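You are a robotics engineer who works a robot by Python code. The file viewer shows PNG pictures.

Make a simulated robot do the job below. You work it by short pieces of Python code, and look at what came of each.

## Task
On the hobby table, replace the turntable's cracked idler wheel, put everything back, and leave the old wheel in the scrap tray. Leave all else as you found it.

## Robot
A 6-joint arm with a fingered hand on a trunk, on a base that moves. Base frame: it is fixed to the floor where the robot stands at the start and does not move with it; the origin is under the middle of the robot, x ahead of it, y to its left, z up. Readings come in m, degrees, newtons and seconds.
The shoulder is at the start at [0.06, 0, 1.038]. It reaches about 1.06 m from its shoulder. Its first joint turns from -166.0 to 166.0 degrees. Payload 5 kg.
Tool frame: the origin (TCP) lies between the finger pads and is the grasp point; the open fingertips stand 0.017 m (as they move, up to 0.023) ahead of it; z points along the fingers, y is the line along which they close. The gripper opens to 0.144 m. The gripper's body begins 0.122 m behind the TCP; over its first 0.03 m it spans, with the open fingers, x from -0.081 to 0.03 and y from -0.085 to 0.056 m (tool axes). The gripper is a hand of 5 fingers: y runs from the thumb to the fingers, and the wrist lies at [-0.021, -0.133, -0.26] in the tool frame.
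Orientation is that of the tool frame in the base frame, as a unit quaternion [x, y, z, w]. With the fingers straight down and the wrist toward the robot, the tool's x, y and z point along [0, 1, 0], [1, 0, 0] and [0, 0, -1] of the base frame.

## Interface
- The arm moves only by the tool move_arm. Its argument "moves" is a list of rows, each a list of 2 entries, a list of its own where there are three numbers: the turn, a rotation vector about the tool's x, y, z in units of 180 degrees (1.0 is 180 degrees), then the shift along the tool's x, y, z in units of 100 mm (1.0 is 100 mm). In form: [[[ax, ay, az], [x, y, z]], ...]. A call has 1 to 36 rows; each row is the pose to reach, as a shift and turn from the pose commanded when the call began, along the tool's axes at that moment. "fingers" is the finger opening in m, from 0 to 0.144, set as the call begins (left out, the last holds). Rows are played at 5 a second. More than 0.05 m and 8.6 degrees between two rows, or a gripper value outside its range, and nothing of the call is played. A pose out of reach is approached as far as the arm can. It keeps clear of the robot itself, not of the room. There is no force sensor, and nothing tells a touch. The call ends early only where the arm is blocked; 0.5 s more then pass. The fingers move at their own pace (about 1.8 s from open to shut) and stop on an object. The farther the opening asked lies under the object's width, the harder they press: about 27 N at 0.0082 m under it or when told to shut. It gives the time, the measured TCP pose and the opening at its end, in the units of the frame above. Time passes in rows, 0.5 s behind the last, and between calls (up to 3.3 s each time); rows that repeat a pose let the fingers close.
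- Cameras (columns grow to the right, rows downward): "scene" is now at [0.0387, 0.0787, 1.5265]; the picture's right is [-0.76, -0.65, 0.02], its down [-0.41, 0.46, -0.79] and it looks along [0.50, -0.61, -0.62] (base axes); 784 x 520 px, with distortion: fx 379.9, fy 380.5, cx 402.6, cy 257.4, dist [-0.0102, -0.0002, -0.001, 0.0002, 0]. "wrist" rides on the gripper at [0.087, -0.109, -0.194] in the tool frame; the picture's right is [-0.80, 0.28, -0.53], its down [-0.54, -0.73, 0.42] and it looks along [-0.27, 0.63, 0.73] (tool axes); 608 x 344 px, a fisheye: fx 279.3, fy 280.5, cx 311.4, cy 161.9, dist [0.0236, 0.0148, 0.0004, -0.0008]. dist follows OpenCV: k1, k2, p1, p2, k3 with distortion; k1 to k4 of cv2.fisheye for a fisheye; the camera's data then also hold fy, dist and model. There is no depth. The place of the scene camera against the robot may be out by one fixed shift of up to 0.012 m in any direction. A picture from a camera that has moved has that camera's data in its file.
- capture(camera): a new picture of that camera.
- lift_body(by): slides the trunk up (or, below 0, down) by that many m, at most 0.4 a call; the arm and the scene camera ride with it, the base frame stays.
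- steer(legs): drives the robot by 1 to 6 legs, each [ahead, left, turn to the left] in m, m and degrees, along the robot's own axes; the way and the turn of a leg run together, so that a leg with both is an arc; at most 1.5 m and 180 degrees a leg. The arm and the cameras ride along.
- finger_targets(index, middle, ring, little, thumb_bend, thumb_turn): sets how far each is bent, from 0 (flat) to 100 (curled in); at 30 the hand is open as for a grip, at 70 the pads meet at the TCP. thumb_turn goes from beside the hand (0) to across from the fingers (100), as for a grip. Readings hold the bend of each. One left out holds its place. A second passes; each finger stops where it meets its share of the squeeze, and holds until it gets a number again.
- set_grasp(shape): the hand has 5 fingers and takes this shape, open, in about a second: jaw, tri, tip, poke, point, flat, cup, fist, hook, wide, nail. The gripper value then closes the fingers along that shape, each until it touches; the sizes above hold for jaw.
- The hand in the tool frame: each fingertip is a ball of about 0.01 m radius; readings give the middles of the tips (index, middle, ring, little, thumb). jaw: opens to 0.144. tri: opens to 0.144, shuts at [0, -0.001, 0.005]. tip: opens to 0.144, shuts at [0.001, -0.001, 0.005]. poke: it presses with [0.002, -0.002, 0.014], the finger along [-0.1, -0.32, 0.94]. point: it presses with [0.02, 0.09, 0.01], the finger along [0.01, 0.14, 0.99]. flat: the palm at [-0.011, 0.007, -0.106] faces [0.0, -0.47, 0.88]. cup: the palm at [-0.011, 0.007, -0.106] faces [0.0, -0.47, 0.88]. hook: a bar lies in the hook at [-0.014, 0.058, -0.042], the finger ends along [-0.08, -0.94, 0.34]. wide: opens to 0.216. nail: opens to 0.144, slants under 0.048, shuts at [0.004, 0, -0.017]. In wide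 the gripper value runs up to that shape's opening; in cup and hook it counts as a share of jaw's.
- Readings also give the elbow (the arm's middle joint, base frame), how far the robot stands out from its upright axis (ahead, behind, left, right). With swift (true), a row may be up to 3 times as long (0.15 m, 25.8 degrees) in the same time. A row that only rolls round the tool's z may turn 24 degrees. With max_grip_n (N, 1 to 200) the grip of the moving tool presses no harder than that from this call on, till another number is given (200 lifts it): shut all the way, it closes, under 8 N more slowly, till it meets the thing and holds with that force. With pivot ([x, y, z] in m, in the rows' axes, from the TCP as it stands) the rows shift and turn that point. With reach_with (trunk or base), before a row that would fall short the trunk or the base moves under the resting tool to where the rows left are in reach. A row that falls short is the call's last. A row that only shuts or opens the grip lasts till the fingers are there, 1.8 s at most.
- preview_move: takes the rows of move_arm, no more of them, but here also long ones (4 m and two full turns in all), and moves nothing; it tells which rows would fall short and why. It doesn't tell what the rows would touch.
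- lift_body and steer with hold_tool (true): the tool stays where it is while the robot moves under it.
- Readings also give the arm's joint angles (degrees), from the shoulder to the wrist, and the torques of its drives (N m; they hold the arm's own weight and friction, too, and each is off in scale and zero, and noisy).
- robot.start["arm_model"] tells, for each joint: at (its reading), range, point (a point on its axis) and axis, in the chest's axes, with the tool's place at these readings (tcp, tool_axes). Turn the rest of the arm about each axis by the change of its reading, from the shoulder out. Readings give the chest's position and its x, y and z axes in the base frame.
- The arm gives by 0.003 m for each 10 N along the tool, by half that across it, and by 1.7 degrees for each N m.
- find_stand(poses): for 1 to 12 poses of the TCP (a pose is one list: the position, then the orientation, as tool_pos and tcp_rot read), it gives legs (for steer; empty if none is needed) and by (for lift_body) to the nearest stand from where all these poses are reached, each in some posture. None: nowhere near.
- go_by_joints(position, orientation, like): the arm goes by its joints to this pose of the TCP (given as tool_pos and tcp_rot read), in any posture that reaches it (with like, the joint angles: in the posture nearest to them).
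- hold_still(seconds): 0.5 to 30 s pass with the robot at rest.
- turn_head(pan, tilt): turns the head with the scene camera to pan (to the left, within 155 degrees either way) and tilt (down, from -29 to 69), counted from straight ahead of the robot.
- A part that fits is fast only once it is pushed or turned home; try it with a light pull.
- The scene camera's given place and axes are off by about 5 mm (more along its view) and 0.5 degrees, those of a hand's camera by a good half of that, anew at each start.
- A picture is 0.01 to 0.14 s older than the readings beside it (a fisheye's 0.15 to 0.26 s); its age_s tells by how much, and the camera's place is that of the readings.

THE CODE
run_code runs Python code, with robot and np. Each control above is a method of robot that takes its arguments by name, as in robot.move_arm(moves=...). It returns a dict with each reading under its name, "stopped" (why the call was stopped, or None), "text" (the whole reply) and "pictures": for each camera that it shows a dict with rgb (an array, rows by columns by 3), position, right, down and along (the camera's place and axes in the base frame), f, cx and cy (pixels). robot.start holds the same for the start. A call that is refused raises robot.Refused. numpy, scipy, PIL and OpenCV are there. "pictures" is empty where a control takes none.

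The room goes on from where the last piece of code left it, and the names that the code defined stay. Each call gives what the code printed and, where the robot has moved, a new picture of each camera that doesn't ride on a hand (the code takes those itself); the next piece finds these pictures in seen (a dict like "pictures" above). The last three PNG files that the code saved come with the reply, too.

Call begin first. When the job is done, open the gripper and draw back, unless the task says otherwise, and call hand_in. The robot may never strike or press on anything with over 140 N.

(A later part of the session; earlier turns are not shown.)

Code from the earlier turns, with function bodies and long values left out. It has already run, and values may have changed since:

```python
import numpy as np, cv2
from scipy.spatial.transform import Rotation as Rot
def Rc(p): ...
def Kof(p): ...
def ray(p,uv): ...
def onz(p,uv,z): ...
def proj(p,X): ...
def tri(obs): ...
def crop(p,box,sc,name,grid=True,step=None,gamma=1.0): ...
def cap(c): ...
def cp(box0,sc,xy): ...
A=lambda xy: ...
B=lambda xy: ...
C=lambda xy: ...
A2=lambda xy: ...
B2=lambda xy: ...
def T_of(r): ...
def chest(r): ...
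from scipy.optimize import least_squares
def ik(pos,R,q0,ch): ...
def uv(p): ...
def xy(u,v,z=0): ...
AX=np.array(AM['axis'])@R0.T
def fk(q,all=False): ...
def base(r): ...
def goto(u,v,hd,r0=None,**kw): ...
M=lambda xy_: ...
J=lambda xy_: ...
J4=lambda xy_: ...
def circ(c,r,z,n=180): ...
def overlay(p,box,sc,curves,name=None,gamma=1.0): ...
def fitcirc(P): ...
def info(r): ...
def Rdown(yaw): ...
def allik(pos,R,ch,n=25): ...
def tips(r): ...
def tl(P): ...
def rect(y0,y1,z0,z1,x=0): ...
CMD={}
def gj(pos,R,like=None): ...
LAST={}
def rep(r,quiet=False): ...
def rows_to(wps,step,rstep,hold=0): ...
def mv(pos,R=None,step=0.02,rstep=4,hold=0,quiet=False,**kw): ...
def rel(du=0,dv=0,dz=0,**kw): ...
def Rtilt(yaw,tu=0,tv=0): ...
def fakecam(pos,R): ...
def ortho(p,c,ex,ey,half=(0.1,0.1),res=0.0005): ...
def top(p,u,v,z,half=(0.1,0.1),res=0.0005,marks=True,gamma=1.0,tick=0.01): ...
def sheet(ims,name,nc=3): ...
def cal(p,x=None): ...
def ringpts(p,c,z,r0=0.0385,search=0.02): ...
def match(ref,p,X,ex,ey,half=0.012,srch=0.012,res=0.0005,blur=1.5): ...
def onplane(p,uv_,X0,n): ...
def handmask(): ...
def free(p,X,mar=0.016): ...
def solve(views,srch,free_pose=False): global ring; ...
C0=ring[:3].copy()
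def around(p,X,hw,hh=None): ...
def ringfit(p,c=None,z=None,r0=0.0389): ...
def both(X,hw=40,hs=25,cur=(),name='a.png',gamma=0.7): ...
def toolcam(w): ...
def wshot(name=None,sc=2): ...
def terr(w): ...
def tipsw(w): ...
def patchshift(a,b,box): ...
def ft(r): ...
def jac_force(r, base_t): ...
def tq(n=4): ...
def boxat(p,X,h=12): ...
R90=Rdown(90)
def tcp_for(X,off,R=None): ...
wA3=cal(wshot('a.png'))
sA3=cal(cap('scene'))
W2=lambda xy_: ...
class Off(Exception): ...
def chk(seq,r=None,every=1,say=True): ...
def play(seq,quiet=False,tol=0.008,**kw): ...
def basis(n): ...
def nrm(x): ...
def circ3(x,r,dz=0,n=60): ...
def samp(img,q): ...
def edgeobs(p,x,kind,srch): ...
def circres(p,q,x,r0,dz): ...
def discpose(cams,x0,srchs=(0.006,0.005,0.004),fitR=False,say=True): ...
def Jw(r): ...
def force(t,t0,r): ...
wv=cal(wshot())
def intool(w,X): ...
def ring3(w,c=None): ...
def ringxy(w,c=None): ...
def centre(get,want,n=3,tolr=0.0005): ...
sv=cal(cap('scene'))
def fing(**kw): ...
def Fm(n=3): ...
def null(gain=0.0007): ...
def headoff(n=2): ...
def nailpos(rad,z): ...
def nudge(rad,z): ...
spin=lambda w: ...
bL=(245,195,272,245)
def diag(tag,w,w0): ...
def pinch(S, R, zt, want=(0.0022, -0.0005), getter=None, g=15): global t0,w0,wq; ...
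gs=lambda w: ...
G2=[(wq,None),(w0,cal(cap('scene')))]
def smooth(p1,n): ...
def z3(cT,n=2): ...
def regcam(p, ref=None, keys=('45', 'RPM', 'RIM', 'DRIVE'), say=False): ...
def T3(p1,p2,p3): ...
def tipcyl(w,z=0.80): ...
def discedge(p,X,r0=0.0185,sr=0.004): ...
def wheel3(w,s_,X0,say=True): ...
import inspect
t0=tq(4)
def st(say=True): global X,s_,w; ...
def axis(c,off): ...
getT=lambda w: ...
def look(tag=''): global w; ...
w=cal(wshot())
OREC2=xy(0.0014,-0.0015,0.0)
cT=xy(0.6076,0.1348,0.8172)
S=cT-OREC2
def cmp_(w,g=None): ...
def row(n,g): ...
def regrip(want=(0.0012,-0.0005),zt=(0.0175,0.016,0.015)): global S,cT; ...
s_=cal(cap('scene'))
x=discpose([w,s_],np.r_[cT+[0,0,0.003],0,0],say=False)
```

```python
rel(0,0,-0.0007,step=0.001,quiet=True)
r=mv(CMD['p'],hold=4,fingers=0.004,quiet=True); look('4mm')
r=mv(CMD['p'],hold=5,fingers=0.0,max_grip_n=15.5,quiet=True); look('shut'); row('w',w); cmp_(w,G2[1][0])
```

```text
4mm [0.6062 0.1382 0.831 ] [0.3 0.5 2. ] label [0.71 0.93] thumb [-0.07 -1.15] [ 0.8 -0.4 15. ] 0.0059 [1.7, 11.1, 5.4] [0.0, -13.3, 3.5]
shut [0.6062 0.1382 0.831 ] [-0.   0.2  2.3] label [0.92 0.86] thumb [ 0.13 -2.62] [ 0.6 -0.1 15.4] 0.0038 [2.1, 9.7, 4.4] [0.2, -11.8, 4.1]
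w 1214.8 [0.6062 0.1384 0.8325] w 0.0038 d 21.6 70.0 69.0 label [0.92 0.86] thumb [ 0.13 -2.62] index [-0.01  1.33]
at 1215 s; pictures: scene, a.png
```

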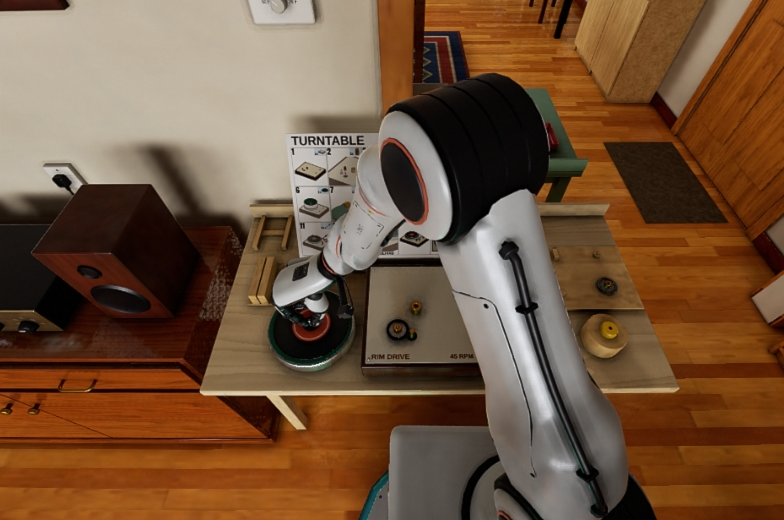

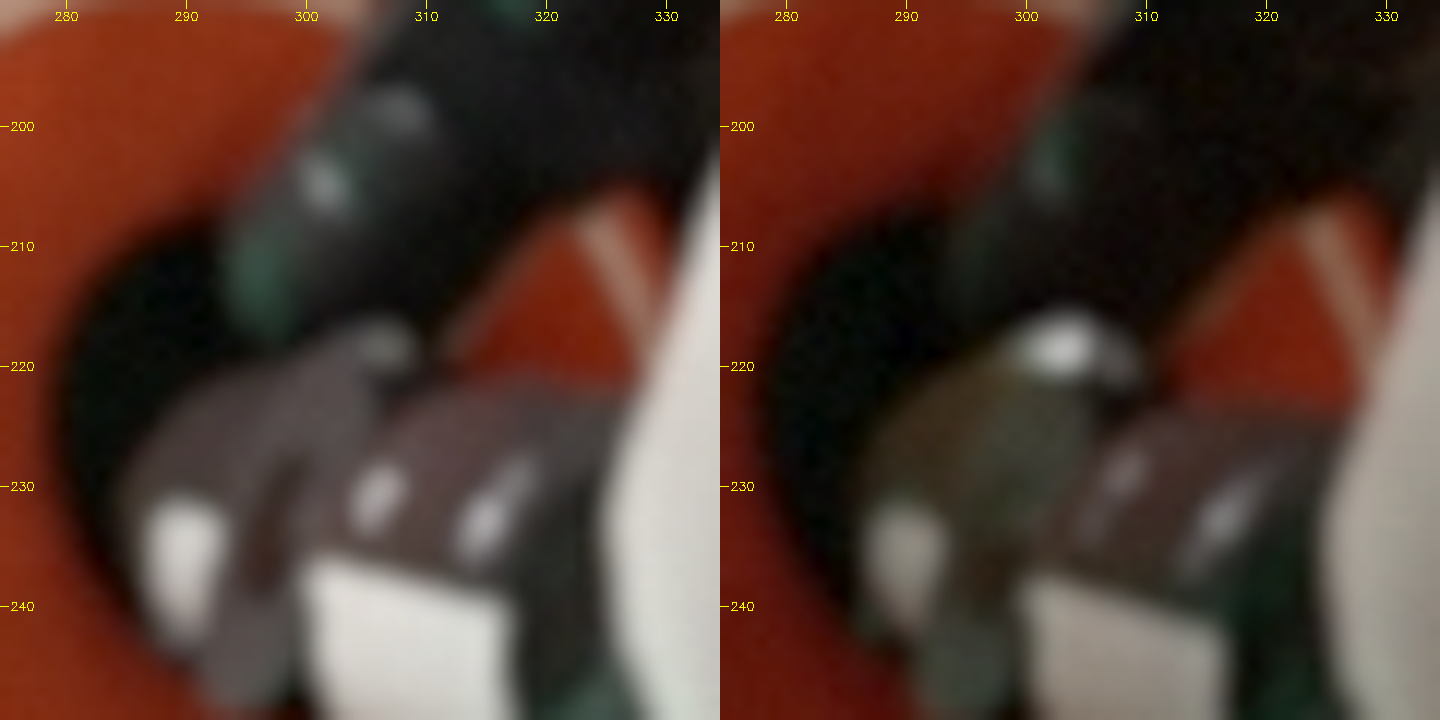

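```python
wC=w
for k in range(4):
    rel(0,0,0.0027,step=0.001,quiet=True); look('lift')
for k in range(4):
    robot.hold_still(seconds=3); look('hold %.0f'%LAST['r']['time_s'])
p_a=CMD['p'].copy()
for k in range(2):
    play(smooth(p_a+xy(0,-0.012,0),6),quiet=True); play(smooth(p_a,6),quiet=True); look('moved %.0f'%LAST['r']['time_s'])
s_=cal(cap('scene'))
x=discpose([w,s_],np.r_[cT+[0,0,0.005],0,0]); print((intool(w,x[:3])*1000).round(1))
row('w',w); cmp_(w,G2[3][0])
```

```text
lift [0.6062 0.1382 0.8337] [ 0.5  1.1 -1.1] label [1.01 0.7 ] thumb [ 0.07 -2.88] [ 0.5  0.1 15.7] 0.0038 [2.1, 9.7, 4.4] [1.0, -12.5, 4.0]
lift [0.6062 0.1382 0.8364] [-0.4  0.5 -6.6] label [0.68 0.81] thumb [ 0.08 -3.15] [ 0.6  0.2 16.3] 0.0036 [2.1, 9.7, 4.4] [1.0, -12.5, 4.0]
lift [0.6062 0.1382 0.8391] [ 0.1  0.4 -8.9] label [-0.16  0.61] thumb [-0.62 -3.52] [ 0.5  0.6 18.9] 0.0031 [1.6, 9.8, 5.2] [2.0, -12.0, 4.1]
lift [0.6062 0.1382 0.8418] [ 0.  -0.  -8.1] label [-0.09  0.65] thumb [-0.5 -3.5] [ 0.8  0.1 17.3] 0.0031 [1.6, 9.8, 5.2] [2.0, -12.0, 4.1]
hold 1223 [0.6062 0.1382 0.8418] [ 0.  -0.2 -7.8] label [0.43 0.85] thumb [-0.03 -3.24] [-0.1  0.7 18.9] 0.0031 [2.2, 9.4, 5.5] [1.1, -12.2, 3.7]
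hold 1227 [0.6062 0.1382 0.8418] [-0.  -0.1 -8.1] label [0.05 1.21] thumb [-0.37 -2.97] [ 0.2  0.2 18.7] 0.0043 [3.0, 9.0, 4.6] [1.6, -12.8, 3.5]
hold 1231 [0.6062 0.1382 0.8418] [ 0.1  0.7 -8.8] label [-0.31  1.38] thumb [-0.6  -2.53] [ 0.9 -0.7 16.7] 0.0043 [3.0, 9.0, 4.6] [1.9, -13.1, 4.5]
hold 1235 [0.6062 0.1382 0.8418] [ 0.   0.3 -8.5] label [-0.28  1.38] thumb [-0.62 -2.51] [ 0.7 -0.6 17.3] 0.0043 [3.0, 9.0, 4.6] [1.9, -13.1, 4.5]
moved 1242 [0.6062 0.1382 0.8418] [ 0.2  0.4 -8.9] label [0.44 1.59] thumb [-0.02 -2.55] [ 0.1 -0.4 17.1] 0.004 [1.6, 10.5, 4.0] [0.1, -12.9, 4.0]
moved 1246 [0.6062 0.1382 0.8418] [ 0.1  0.1 -8.1] label [0.49 1.63] thumb [-0.01 -2.57] [ 0.1 -0.5 17. ] 0.004 [1.6, 10.5, 4.0] [0.1, -12.9, 4.0]
disc [0.6078 0.1365 0.8235] lean deg (u,v) [1.81 1.13] [(63, 52), (61, 38)] med 0.45 []
[-1.1 -2.1 17.9]
w 1247.3 [0.6068 0.1386 0.8413] w 0.004 d 23.4 70.0 69.0 label [0.49 1.63] thumb [-0.01 -2.57] index [-0.86  2.69]
at 1247 s; pictures: scene, a.png
```

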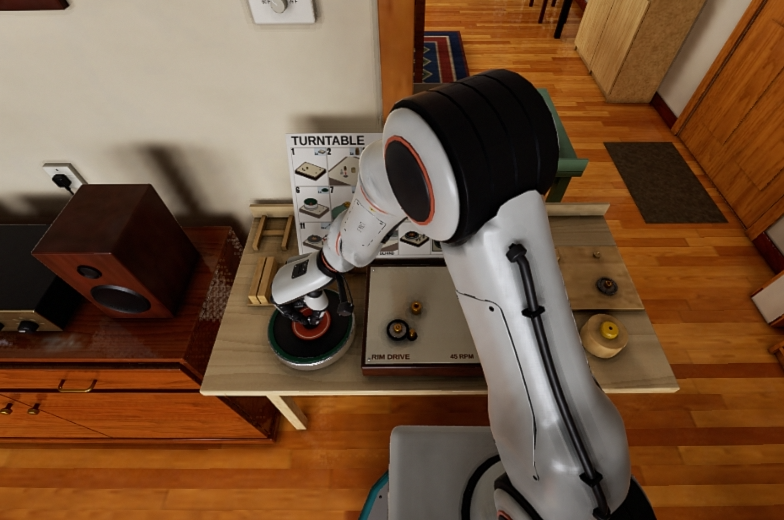

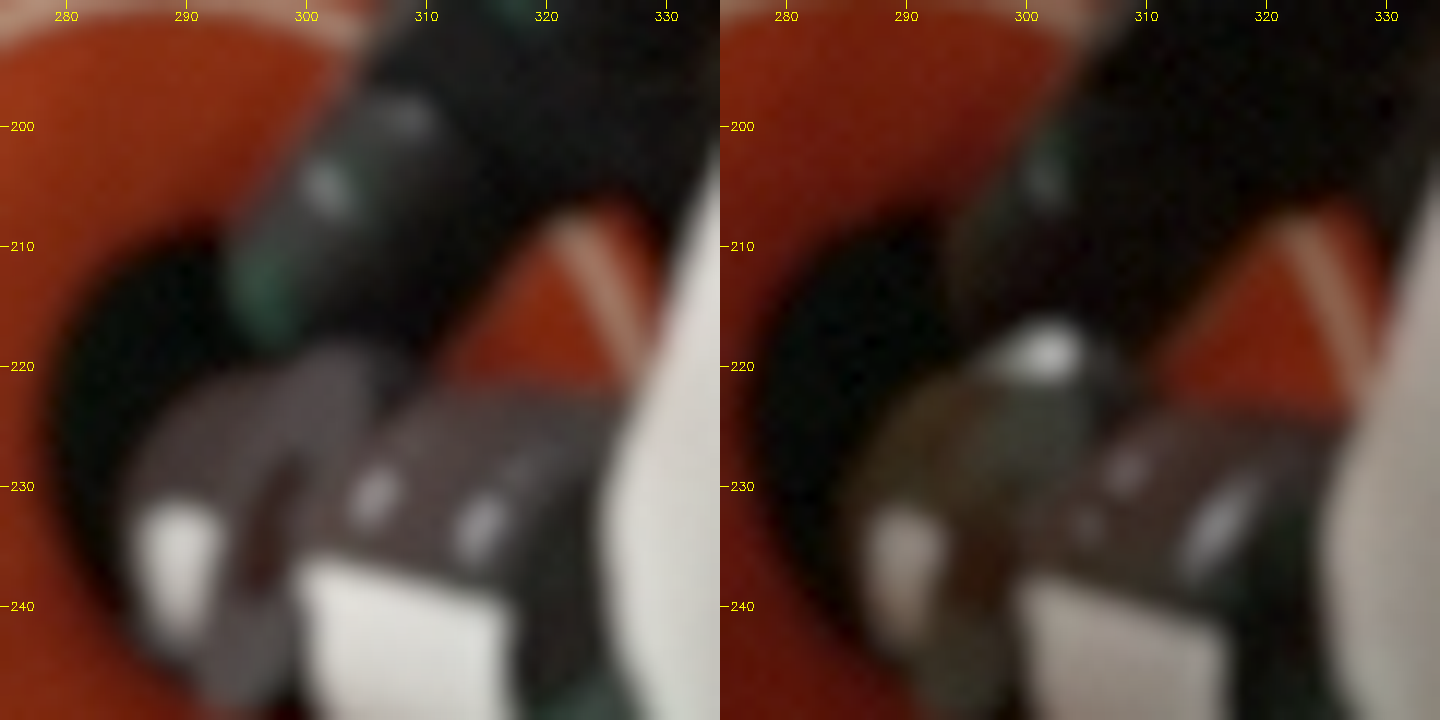

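```python
def stackpose(w,s_,x0,reg=True,say=True):
    cams=[regcam(w),regcam(s_)] if reg else [w,s_]
    y=np.r_[x0[:3],0,0,0.0012,-0.0012]
    def rx(y): 
        x=y[:5].copy(); x[:3]+=xy(y[5],y[6],0); return x
    for sr in (0.007,0.005,0.004):
        O=[(p,edgeobs(p,rx(y),'ring',sr),edgeobs(p,y[:5],'mat',sr*1.3)) for p in cams]
        def res(y): return np.concatenate([np.r_[circres(p,a,rx(y),0.0389,0)*2,circres(p,b,y[:5],0.0955,-0.002)] for p,a,b in O])
        s=least_squares(res,y,loss='soft_l1',f_scale=0.3,x_scale=0.001); y=s.x
    foot=y[:3]-nrm(y[:5])*0.0335
    if say: print('centre',((uv(y[:3])-uv(C0))*1000).round(1),'lean',np.degrees(y[3:5]).round(2),'ecc',(y[5:]*1000).round(1),'foot',((uv(foot)-uv(C0))*1000+[0,0,33.5]).round(1),[(len(a),len(b)) for _,a,b in O],round(float(np.median(np.abs(s.fun))),2))
    return y,foot
for g in G2[2:]:
    if g[1] is None: continue
    print(uv(g[0]['tool'][0]).round(4),end=' '); stackpose(g[0],g[1],np.r_[C0[:2],g[0]['tool'][0][2]-0.017])
y,f=stackpose(w,s_,cT+[0,0,0.006],reg=False); print((intool(w,y[:3])*1000).round(1),(intool(w,f)*1000).round(1))
for g in G2[3:]:
    y,f=stackpose(g[0],g[1],np.r_[C0[:2],g[0]['tool'][0][2]-0.017],reg=False,say=False); print((intool(g[0],y[:3])*1000).round(1),(intool(g[0],f)*1000).round(1))
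```

```text
[ 0.6329 -0.1043  0.9023] centre [-0.3 -1.   3.2] lean [-0.51 -0.53] ecc [ 2.  -0.5] foot [-0.  -0.7  3.2] [(63, 63), (64, 38)] 0.26
[ 0.6339 -0.1052  0.9085] centre [ 0.1 -0.6  9.3] lean [-0.04  0.16] ecc [ 1.8 -0.5] foot [ 0.1 -0.7  9.3] [(63, 59), (61, 39)] 0.23
[ 0.6337 -0.1043  0.918 ] centre [ 0.1 -1.1 18.6] lean [-0.19  1.45] ecc [ 1.8 -0.4] foot [ 0.2 -2.  18.7] [(63, 60), (62, 39)] 0.21
[ 0.6339 -0.1041  0.9267] centre [ 0.7 -1.7 26.9] lean [-0.49  1.56] ecc [ 1.9 -0.2] foot [ 1.  -2.6 26.9] [(63, 60), (59, 38)] 0.29
[ 0.6329 -0.1049  0.939 ] centre [-0.1 -2.4 38.5] lean [-0.66  1.93] ecc [2.1 0.1] foot [ 0.3 -3.6 38.6] [(63, 57), (63, 44)] 0.39
[ 0.6319 -0.1038  0.9541] centre [-0.2 -1.4 54.8] lean [0.12 1.41] ecc [ 1.5 -0.4] foot [-0.2 -2.2 54.8] [(63, 59), (62, 39)] 0.17
centre [-25.1 242.4 -57.5] lean [0.59 1.64] ecc [ 1.7 -1.1] foot [-25.4 241.4 -57.5] [(63, 53), (61, 33)] 0.26
[ 0.7 -1.4 16.8] [ 1.  -2.4 50.3]
[ 2.1 -1.1 17.4] [ 1.9 -1.1 50.9]
[ 2.4 -1.6 16.5] [ 2.3 -2.7 50. ]
[ 2.4 -1.7 16.6] [ 2.2 -2.9 50.1]
[ 2.5 -1.9 16.8] [ 2.1 -3.5 50.3]
[ 2.4 -2.3 15.7] [ 2.5 -3.5 49.1]
at 1247 s; pictures: none, as the robot has not moved
```

```python
FT=np.array([0.05,-0.7])
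def meas(tag=''):
    global w,s_,yS,fS
    w=cal(wshot()); s_=cal(cap('scene'))
    yS,fS=stackpose(w,s_,w['tool'][0]+np.array([0,0,-0.017]))
    a=patchshift(G2[0][0],w,bL); b=patchshift(G2[0][0],w,(292,228,322,256))
    print('   ',tag,w['r']['time_s'],'cmd',uv(CMD['p']).round(4),'F',force(w['r']['joint torques'],t0,w['r']).round(1),'creep',None if a is None or b is None else (a-b).round(2),w['r']['width'])
    return ((uv(fS)-uv(C0))*1000)[:2]-FT
p0_=CMD['p'].copy()
play(smooth(np.r_[p0_[:2],0.938],16),quiet=True)
w=cal(wshot()); a=patchshift(G2[0][0],w,bL); b=patchshift(G2[0][0],w,(292,228,322,256)); print(a,b,w['r']['width'])
if a is None or b is None or np.linalg.norm(a-b-[0.46,4.15])>1.0:
    print('creep: go back down'); play(smooth(p0_,14),quiet=True)
else:
    PT=xy(0.6322,-0.1034,0.938)
    play(smooth(PT,26),quiet=True)
    play(smooth(np.r_[PT[:2],0.921],6),quiet=True)
    t0b=None
    for k in range(3): print(meas())
```

```text
[0.56 1.91] [-0.09 -2.55] 0.004
Traceback (most recent call last):
  File "code50", line 8, in chk
    q2,e=ik(p,R,q,ch); out.append((np.abs(q2-q).max(),e)); q=q2
         ~~^^^^^^^^^^
  File "code9", line 28, in ik
    s_=least_squares(f,x0,bounds=(RG[idx,0],RG[idx,1]),x_scale=50)
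  File "code9", line 25, in f
    q=np.zeros(7);q[idx]=x;p,Rt=fk(q)
                                ~~^^^
  File "code10", line 9, in fk
    pts.append(R@PT[i]+t);axs.append(R@AX[i])
               ~^~~~~~
ValueError: matmul: Input operand 1 does not have enough dimensions (has 0, gufunc core with signature (n?,k),(k,m?)->(n?,m?) requires 1)
at 1251 s; pictures: scene
```

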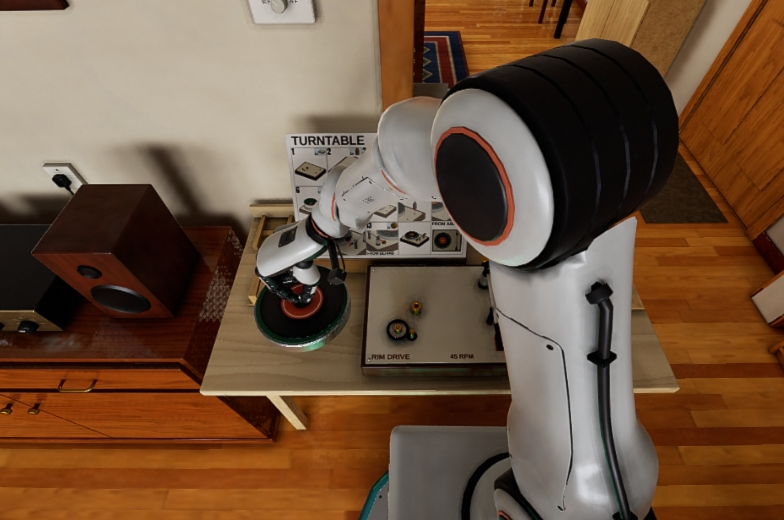

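```python
PTGT=PT.copy()
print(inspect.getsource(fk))
am=robot.start['arm_model']; print(type(am)); print(am)
print(AX)
```

```text
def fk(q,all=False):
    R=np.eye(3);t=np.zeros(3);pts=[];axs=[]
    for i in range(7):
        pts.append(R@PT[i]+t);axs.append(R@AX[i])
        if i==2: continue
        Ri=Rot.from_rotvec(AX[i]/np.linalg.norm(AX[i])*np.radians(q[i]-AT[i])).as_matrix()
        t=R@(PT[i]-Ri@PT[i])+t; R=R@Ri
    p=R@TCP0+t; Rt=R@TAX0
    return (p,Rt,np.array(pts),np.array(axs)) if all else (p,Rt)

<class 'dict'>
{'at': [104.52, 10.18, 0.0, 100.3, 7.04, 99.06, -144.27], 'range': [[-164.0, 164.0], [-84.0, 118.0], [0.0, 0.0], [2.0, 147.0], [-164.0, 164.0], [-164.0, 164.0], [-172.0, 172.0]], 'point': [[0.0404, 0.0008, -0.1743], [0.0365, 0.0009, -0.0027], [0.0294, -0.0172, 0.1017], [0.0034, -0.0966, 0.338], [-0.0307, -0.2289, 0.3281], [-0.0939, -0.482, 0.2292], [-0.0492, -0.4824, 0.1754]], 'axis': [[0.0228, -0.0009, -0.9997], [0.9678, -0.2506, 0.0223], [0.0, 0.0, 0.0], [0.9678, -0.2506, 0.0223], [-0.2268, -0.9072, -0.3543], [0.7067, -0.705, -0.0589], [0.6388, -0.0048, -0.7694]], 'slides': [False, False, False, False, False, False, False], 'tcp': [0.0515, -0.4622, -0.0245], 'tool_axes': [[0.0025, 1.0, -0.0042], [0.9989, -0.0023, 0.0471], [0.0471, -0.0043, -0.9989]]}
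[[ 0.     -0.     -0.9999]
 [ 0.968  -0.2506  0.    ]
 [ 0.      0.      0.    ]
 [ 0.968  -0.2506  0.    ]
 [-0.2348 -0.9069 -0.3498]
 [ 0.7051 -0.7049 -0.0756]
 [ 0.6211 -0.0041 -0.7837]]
at 1251 s; pictures: none, as the robot has not moved
```

```python
import linecache
c0_,R0_=chest(robot.start)
PT=np.array(robot.start['arm_model']['point'])@R0_.T+c0_-np.array([0.0005,-0.0003,1.0415]); PT[:,2]+=0.0045
rr_=w['r']; cp_,cR_=chest(rr_); pp_,_=fk(rr_['joint angles']); er_=np.linalg.norm(cR_@pp_+cp_-np.array(rr_['tool_pos'])); print('fk err',er_)
assert er_<0.008
play(smooth(PTGT,26),quiet=True)
play(smooth(np.r_[PTGT[:2],0.921],6),quiet=True)
for k in range(3): print(meas())
sheet([crop(w,(200,130,380,310),4,None,gamma=0.7),crop(s_,(355,240,475,360),6,None,gamma=0.7)],'a.png',2)
```

```text
fk err 0.001598734556034238
centre [ 1.9  0.4 20.4] lean [0.88 1.1 ] ecc [ 1.8 -1. ] foot [ 1.4 -0.2 20.4] [(63, 59), (60, 40)] 0.24
     1258.1 cmd [ 0.6322 -0.1034  0.921 ] F [-0.6 -4.3 -1.4] creep [0.68 4.91] 0.004
[1.3793 0.4643]
centre [ 1.9  0.4 20.4] lean [0.89 1.07] ecc [ 1.8 -0.9] foot [ 1.4 -0.3 20.4] [(63, 60), (59, 41)] 0.23
     1258.1 cmd [ 0.6322 -0.1034  0.921 ] F [-0.6 -4.3 -1.4] creep [0.7 4.9] 0.004
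[1.3682 0.4374]
centre [ 2.   0.4 20.4] lean [0.88 1.07] ecc [ 1.8 -0.9] foot [ 1.5 -0.3 20.4] [(63, 59), (59, 40)] 0.24
     1258.1 cmd [ 0.6322 -0.1034  0.921 ] F [-0.6 -4.3 -1.4] creep [0.7  4.91] 0.004
[1.4041 0.436 ]
at 1258 s; pictures: scene, a.png
```

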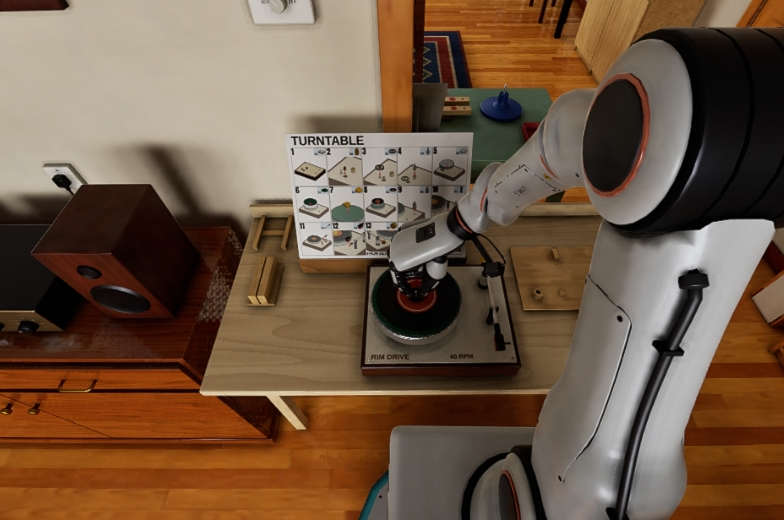

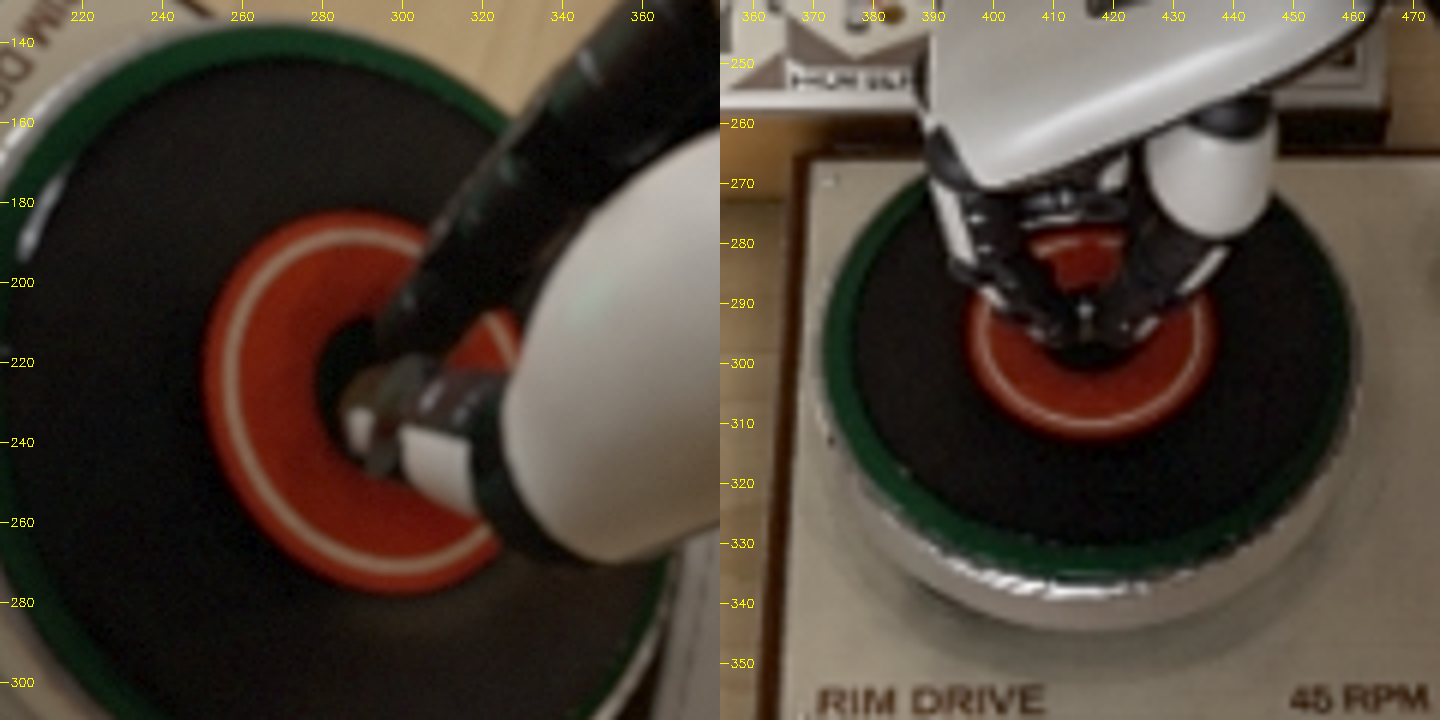

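```python
rel(-0.0012,-0.0004,-0.0035,step=0.002,quiet=True)
t0=np.array(tq(2)); 
d1=meas(); robot.hold_still(seconds=0.7); d2=meas(); print(d1,d2)
```

```text
centre [-0.5 -0.4 16.8] lean [1.09 1.12] ecc [ 1.9 -1. ] foot [-1.1 -1.1 16.8] [(63, 61), (62, 40)] 0.24
     1258.9 cmd [ 0.631  -0.1038  0.9175] F [-0.4  0.3 -0. ] creep [0.64 5.08] 0.0036
centre [-0.3 -0.5 16.8] lean [0.97 1.09] ecc [ 1.8 -0.9] foot [-0.9 -1.1 16.8] [(63, 58), (64, 44)] 0.24
     1258.9 cmd [ 0.631  -0.1038  0.9175] F [-0.4  0.3 -0. ] creep [0.68 5.15] 0.0036
[-1.1446 -0.3907] [-0.9486 -0.3956]
at 1261 s; pictures: scene
```

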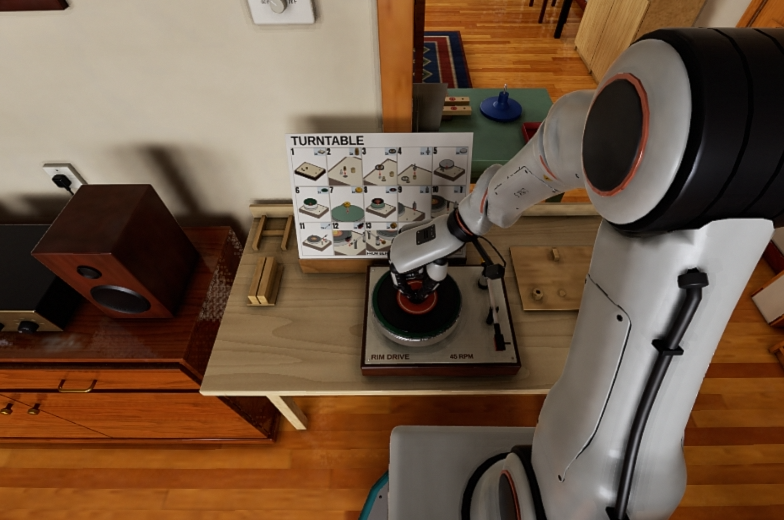

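```python
rel(0.0006,0.0002,-0.002,step=0.002,quiet=True); d=meas(); print(d)
for k in range(3):
    F=force(w['r']['joint torques'],t0,w['r'])
    if F[2]>3: break
    c=np.clip(-0.4*d,-0.5,0.5)*0.001 if np.linalg.norm(d)>0.6 else np.zeros(2)
    rel(c[0],c[1],-0.002,step=0.002,quiet=True); d=meas(); print(d)
```

```text
centre [ 0.8 -0.2 15. ] lean [0.95 0.5 ] ecc [ 1.8 -0.8] foot [ 0.2 -0.5 15. ] [(63, 58), (63, 40)] 0.4
     1261.6 cmd [ 0.6316 -0.1036  0.9155] F [-0.5 -0.3  0.5] creep [0.66 5.12] 0.0036
[0.1908 0.1906]
centre [-0.2  0.2 12.2] lean [1.01 0.75] ecc [ 1.9 -1.2] foot [-0.8 -0.2 12.2] [(63, 63), (59, 42)] 0.26
     1262.2 cmd [ 0.6316 -0.1036  0.9135] F [ 0.2  0.6 -0.2] creep [0.61 5.25] 0.0036
[-0.8355  0.5027]
centre [ 0.4 -0.2 11.7] lean [2.08 0.32] ecc [ 2.  -1.1] foot [-0.9 -0.4 11.7] [(63, 62), (62, 43)] 0.22
     1262.8 cmd [ 0.6319 -0.1038  0.9115] F [-0.2  1.  -0.6] creep [0.69 5.02] 0.0036
[-0.9111  0.3301]
centre [0.8 0.4 8.5] lean [2.29 0.79] ecc [ 1.7 -1.1] foot [-0.6 -0.1  8.5] [(63, 56), (59, 39)] 0.31
     1263.4 cmd [ 0.6323 -0.1039  0.9095] F [-0.4  0.  -0.1] creep [0.64 5.03] 0.0036
[-0.6017  0.5994]
at 1263 s; pictures: scene
```

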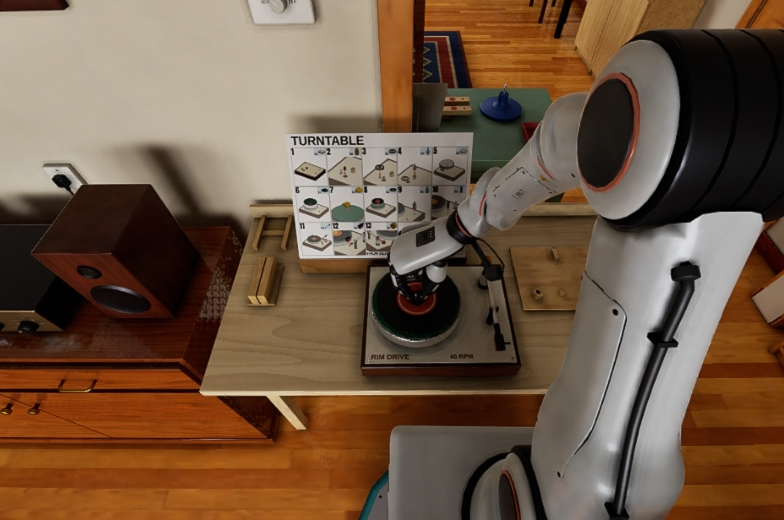

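```python
rel(-0.001,-0.0003,-0.002,step=0.002,quiet=True); d=meas()
for k in range(6):
    F=force(w['r']['joint torques'],t0,w['r'])
    if F[2]>7: break
    ln=np.degrees(yS[3:5]); c=np.clip(-0.35*(ln-[0,0]),-0.5,0.5)*0.001*(np.abs(ln)>0.7)
    rel(c[0],c[1],-0.0018,step=0.002,quiet=True); d=meas()
sheet([crop(w,(200,130,380,310),4,None,gamma=0.7),crop(s_,(355,240,475,360),6,None,gamma=0.7)],'a.png',2)
```

```text
centre [0.5 0.2 7.4] lean [1.19 0.84] ecc [ 1.8 -0.8] foot [-0.2 -0.3  7.4] [(63, 58), (62, 42)] 0.29
     1264.3 cmd [ 0.6313 -0.1042  0.9075] F [0.  0.3 0.5] creep [0.86 4.54] 0.0042
centre [0.1 0.1 5.3] lean [1.25 0.9 ] ecc [ 2. -1.] foot [-0.6 -0.5  5.3] [(63, 65), (59, 44)] 0.27
     1265.0 cmd [ 0.6309 -0.1045  0.9057] F [-0.1  0.4  0.9] creep [0.86 4.47] 0.0042
centre [-0.5  0.   2.9] lean [0.22 0.63] ecc [ 1.8 -1.1] foot [-0.7 -0.4  2.9] [(63, 60), (57, 40)] 0.33
     1265.6 cmd [ 0.6304 -0.1048  0.9039] F [ 0.8  1.1 -0.5] creep [0.87 4.69] 0.0042
centre [-0.  -0.1  2.3] lean [1.08 0.24] ecc [ 1.7 -1.1] foot [-0.7 -0.2  2.3] [(63, 61), (57, 41)] 0.25
     1266.0 cmd [ 0.6304 -0.1048  0.9021] F [0.1 1.2 0.3] creep [0.86 4.68] 0.0042
centre [ 0.3 -0.4 -0.3] lean [0.56 0.11] ecc [ 1.5 -1. ] foot [-0.  -0.5 -0.3] [(63, 57), (58, 36)] 0.27
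     1266.7 cmd [ 0.6301 -0.1048  0.9003] F [ 0.1  1.3 -1. ] creep [0.88 4.67] 0.0042
centre [-0.3 -0.3 -0.6] lean [0.06 0.21] ecc [ 1.5 -1. ] foot [-0.4 -0.4 -0.6] [(63, 61), (56, 39)] 0.19
     1267.3 cmd [ 0.6301 -0.1048  0.8985] F [0.1 0.9 2.7] creep [0.93 4.76] 0.0042
centre [-0.4 -0.2 -1. ] lean [-0.29 -0.05] ecc [ 1.6 -1.1] foot [-0.2 -0.2 -1. ] [(63, 60), (58, 37)] 0.26
     1267.8 cmd [ 0.6301 -0.1048  0.8967] F [1.  0.  5.7] creep [0.95 4.91] 0.0036
at 1268 s; pictures: scene, a.png
```

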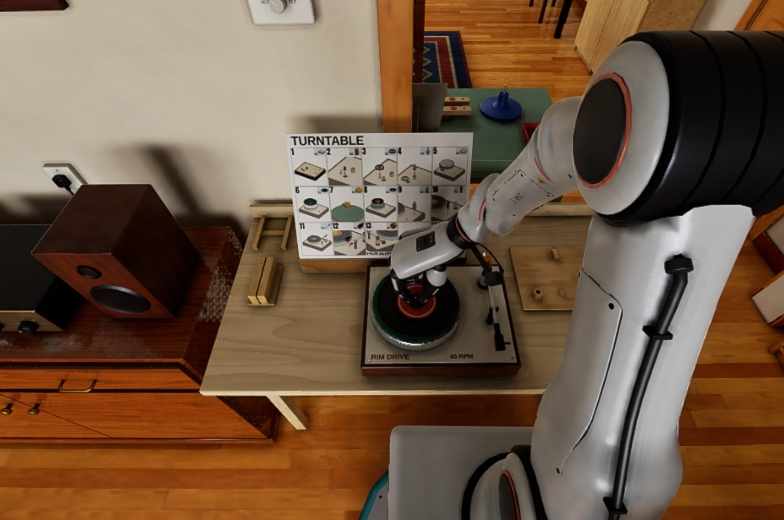

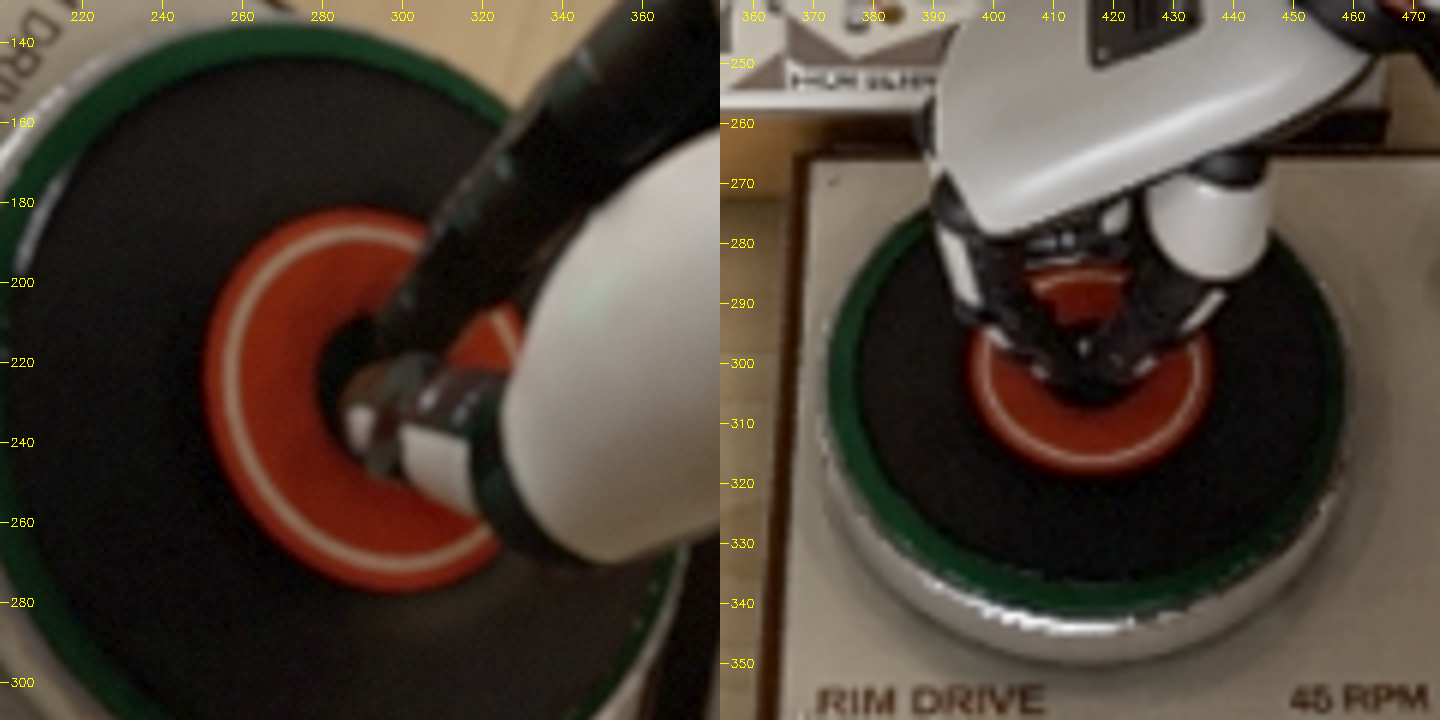

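```python
rel(0,0,-0.002,step=0.001,quiet=True); d=meas()
rel(0,0,-0.0012,step=0.001,quiet=True); d=meas()
rel(0,0,0.003,step=0.001,quiet=True)
r=mv(CMD['p'],hold=4,fingers=0.010,quiet=True)
rel(0,0,0.004,step=0.002,quiet=True)
r=mv(CMD['p'],hold=2,fingers=0.02,quiet=True)
rel(0,0,0.035,step=0.006,hold=1,quiet=True)
w=cal(wshot()); s_=cal(cap('scene')); yS,fS=stackpose(w,s_,C0)
print('before:'); 
for a_,b_ in ((wv,sv),(wA3,sA3)):
    try: stackpose(a_,b_,C0)
    except Exception as ex: print(ex)
sheet([crop(w,(190,140,370,320),4,None,gamma=0.7),crop(s_,(355,240,475,360),6,None,gamma=0.7)],'a.png',2)
```

```text
centre [-0.3 -0.4 -0.9] lean [-0.49 -0.29] ecc [ 1.6 -1. ] foot [-0.  -0.2 -0.9] [(61, 57), (56, 41)] 0.24
     1268.5 cmd [ 0.6301 -0.1048  0.8947] F [ 1.5  1.7 10.9] creep [1.47 4.76] 0.0036
centre [-0.4 -0.4 -1.1] lean [-0.56 -0.25] ecc [ 1.8 -1. ] foot [-0.1 -0.2 -1.1] [(61, 58), (57, 41)] 0.25
     1269.1 cmd [ 0.6301 -0.1048  0.8935] F [ 0.7 -0.8 14.2] creep [1.4  4.68] 0.0036
centre [ 0.1 -0.3  0.2] lean [-0.96 -0.59] ecc [ 1.4 -1.1] foot [0.7 0.  0.2] [(74, 68), (71, 42)] 0.35
before:
centre [-0.5 -0.2 -1.2] lean [-0.6  -0.08] ecc [0.7 0.2] foot [-0.2 -0.2 -1.2] [(77, 75), (90, 50)] 0.23
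centre [-0.5 -1.2 -1. ] lean [-0.85 -0.88] ecc [0.9 0.9] foot [-0.  -0.7 -1. ] [(64, 73), (81, 50)] 0.25
at 1275 s; pictures: scene, a.png
```

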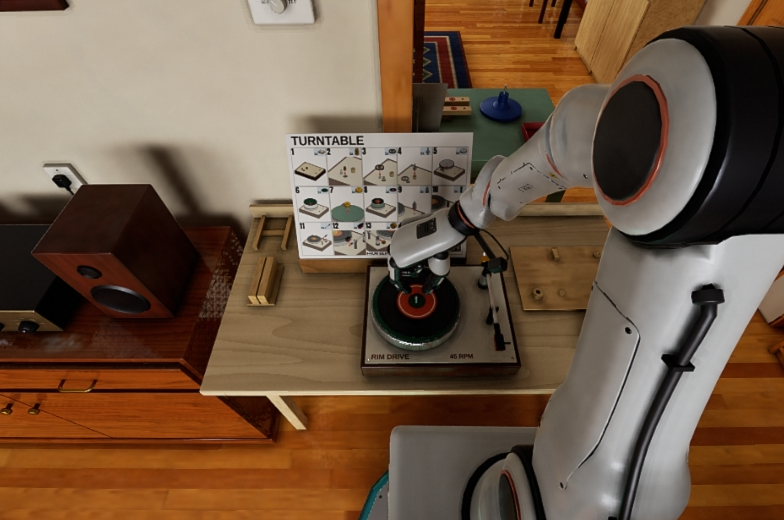

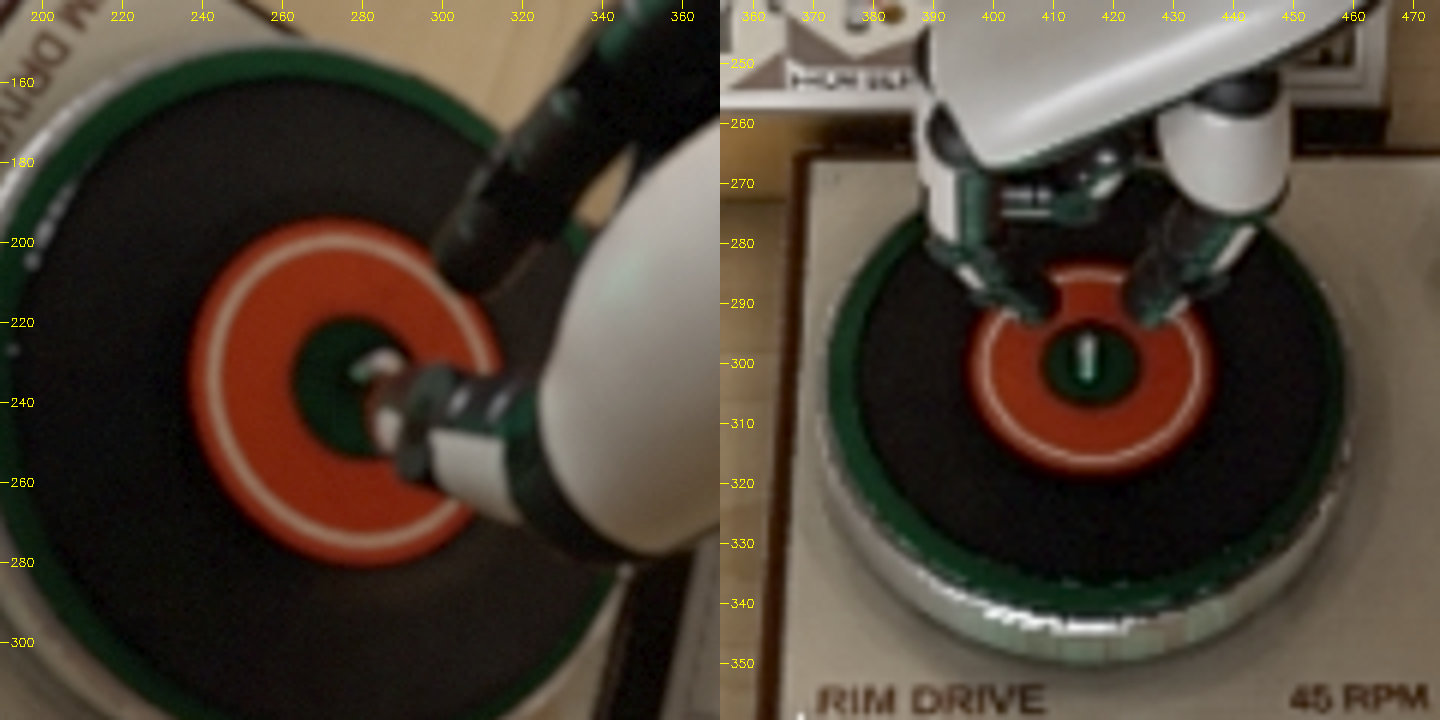

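```python
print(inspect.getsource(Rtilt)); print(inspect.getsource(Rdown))
mv(xy(0.63,-0.15,0.985),hold=1,quiet=True)
o,d=headoff(3); print('offset',uv(o)*1000,uv(d)*1000)
w=cal(wshot()); s_=cal(cap('scene')); yS,fS=stackpose(w,s_,C0); stackpose(wv,sv,C0)
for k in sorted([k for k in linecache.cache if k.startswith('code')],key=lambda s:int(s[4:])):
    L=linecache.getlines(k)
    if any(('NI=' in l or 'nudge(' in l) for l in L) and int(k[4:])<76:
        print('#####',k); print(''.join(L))
sheet([crop(w,(150,100,390,340),3,None,gamma=0.7),crop(s_,(355,240,475,360),6,None,gamma=0.7)],'a.png',2)
```

```text
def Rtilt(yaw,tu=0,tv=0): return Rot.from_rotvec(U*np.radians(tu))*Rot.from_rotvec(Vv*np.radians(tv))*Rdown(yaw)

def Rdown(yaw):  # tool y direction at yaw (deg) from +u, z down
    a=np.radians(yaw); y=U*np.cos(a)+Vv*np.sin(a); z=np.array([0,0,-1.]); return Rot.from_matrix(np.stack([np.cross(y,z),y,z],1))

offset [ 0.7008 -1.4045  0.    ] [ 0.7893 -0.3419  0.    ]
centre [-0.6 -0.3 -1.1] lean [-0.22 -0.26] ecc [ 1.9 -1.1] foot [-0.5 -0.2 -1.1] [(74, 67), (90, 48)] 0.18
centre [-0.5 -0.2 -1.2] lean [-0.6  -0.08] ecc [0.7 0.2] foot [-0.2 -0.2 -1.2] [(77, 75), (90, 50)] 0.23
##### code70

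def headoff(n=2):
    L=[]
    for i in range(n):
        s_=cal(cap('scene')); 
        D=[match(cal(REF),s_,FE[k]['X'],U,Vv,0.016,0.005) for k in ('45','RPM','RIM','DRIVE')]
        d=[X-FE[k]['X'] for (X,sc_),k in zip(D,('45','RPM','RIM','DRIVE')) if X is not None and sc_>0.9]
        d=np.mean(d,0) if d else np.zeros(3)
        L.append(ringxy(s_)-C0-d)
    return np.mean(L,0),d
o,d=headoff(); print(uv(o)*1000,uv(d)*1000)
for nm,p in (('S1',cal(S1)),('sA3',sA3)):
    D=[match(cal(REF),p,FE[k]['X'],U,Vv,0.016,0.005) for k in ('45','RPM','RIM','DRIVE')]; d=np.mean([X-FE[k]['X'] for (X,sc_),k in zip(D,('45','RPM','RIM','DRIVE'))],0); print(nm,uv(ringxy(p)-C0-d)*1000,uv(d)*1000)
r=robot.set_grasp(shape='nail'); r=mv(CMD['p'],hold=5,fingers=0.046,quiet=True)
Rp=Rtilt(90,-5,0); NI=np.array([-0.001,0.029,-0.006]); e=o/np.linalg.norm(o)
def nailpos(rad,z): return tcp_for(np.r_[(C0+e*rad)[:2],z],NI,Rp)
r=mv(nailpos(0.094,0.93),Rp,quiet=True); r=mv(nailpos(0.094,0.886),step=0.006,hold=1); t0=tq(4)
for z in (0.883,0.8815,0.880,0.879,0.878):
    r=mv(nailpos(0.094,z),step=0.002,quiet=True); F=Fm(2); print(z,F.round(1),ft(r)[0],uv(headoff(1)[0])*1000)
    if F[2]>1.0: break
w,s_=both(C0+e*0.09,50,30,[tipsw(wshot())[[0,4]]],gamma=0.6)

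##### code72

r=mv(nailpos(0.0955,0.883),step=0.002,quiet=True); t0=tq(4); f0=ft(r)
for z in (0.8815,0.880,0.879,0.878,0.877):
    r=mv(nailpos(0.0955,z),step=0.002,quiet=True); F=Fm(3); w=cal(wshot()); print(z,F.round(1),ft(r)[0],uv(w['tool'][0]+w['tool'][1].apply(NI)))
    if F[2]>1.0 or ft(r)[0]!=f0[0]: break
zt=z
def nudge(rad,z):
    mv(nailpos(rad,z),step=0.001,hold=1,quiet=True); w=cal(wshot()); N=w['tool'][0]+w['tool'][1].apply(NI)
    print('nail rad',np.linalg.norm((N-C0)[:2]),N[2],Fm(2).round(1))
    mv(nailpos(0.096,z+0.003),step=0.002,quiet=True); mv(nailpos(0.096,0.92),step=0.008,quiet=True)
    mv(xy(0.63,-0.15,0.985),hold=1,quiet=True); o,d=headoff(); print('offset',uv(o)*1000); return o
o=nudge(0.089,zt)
at 1277 s; pictures: scene, a.png
```

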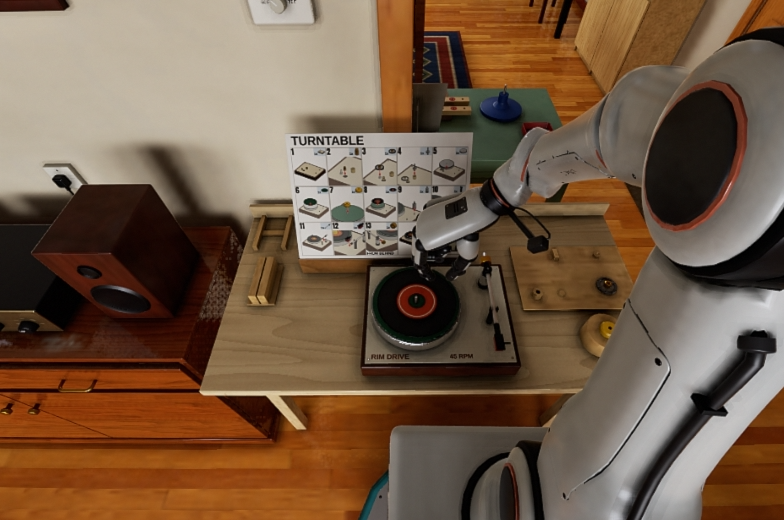

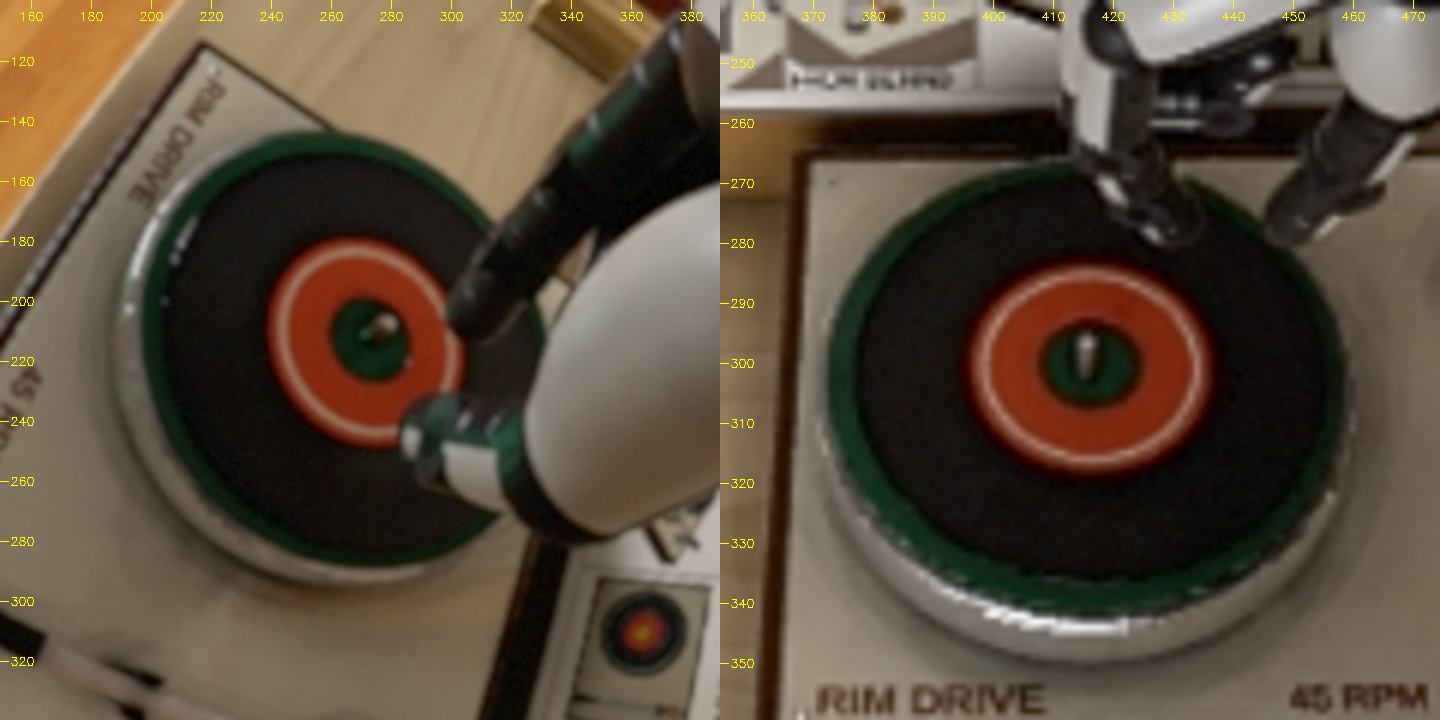

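```python
OT=xy(-0.0003,0.0001,0)
e=(o-OT); e[2]=0; e/=np.linalg.norm(e); print(uv(e))
def Rthumb(yaw,t=5):
    R_=Rdown(yaw)
    for sgn in (1,-1):
        Rr=R_*Rot.from_rotvec([sgn*np.radians(t),0,0])
        if Rr.apply([0,1,0])[2]>0: return Rr
NI=np.array([0.002,-0.029,-0.006])
r=robot.hold_still(seconds=0.5)
for yaw in (90,100,110,120):
    Rp=Rthumb(yaw); q_,er=ik(nailpos(0.096,0.878),Rp,r['joint angles'],chest(r)); print(yaw,q_.round(0),round(er,4))
r=robot.set_grasp(shape='nail'); r=mv(CMD['p'],hold=5,fingers=0.046,quiet=True); print(ft(r))
```

```text
[ 0.5538 -0.8326  0.    ]
90 [   8.   33.    0.  113.   36.   65. -155.] 0.0
100 [   7.   35.    0.  109.   28.   72. -160.] 0.0
110 [   5.   37.    0.  105.   20.   78. -164.] 0.0
120 [   4.   39.    0.  102.   12.   83. -170.] 0.0
[[1.8, 33.6, -15.9], [-12.9, -4.2, -67.3], [2.0, -35.4, -18.6]]
at 1281 s; pictures: scene
```

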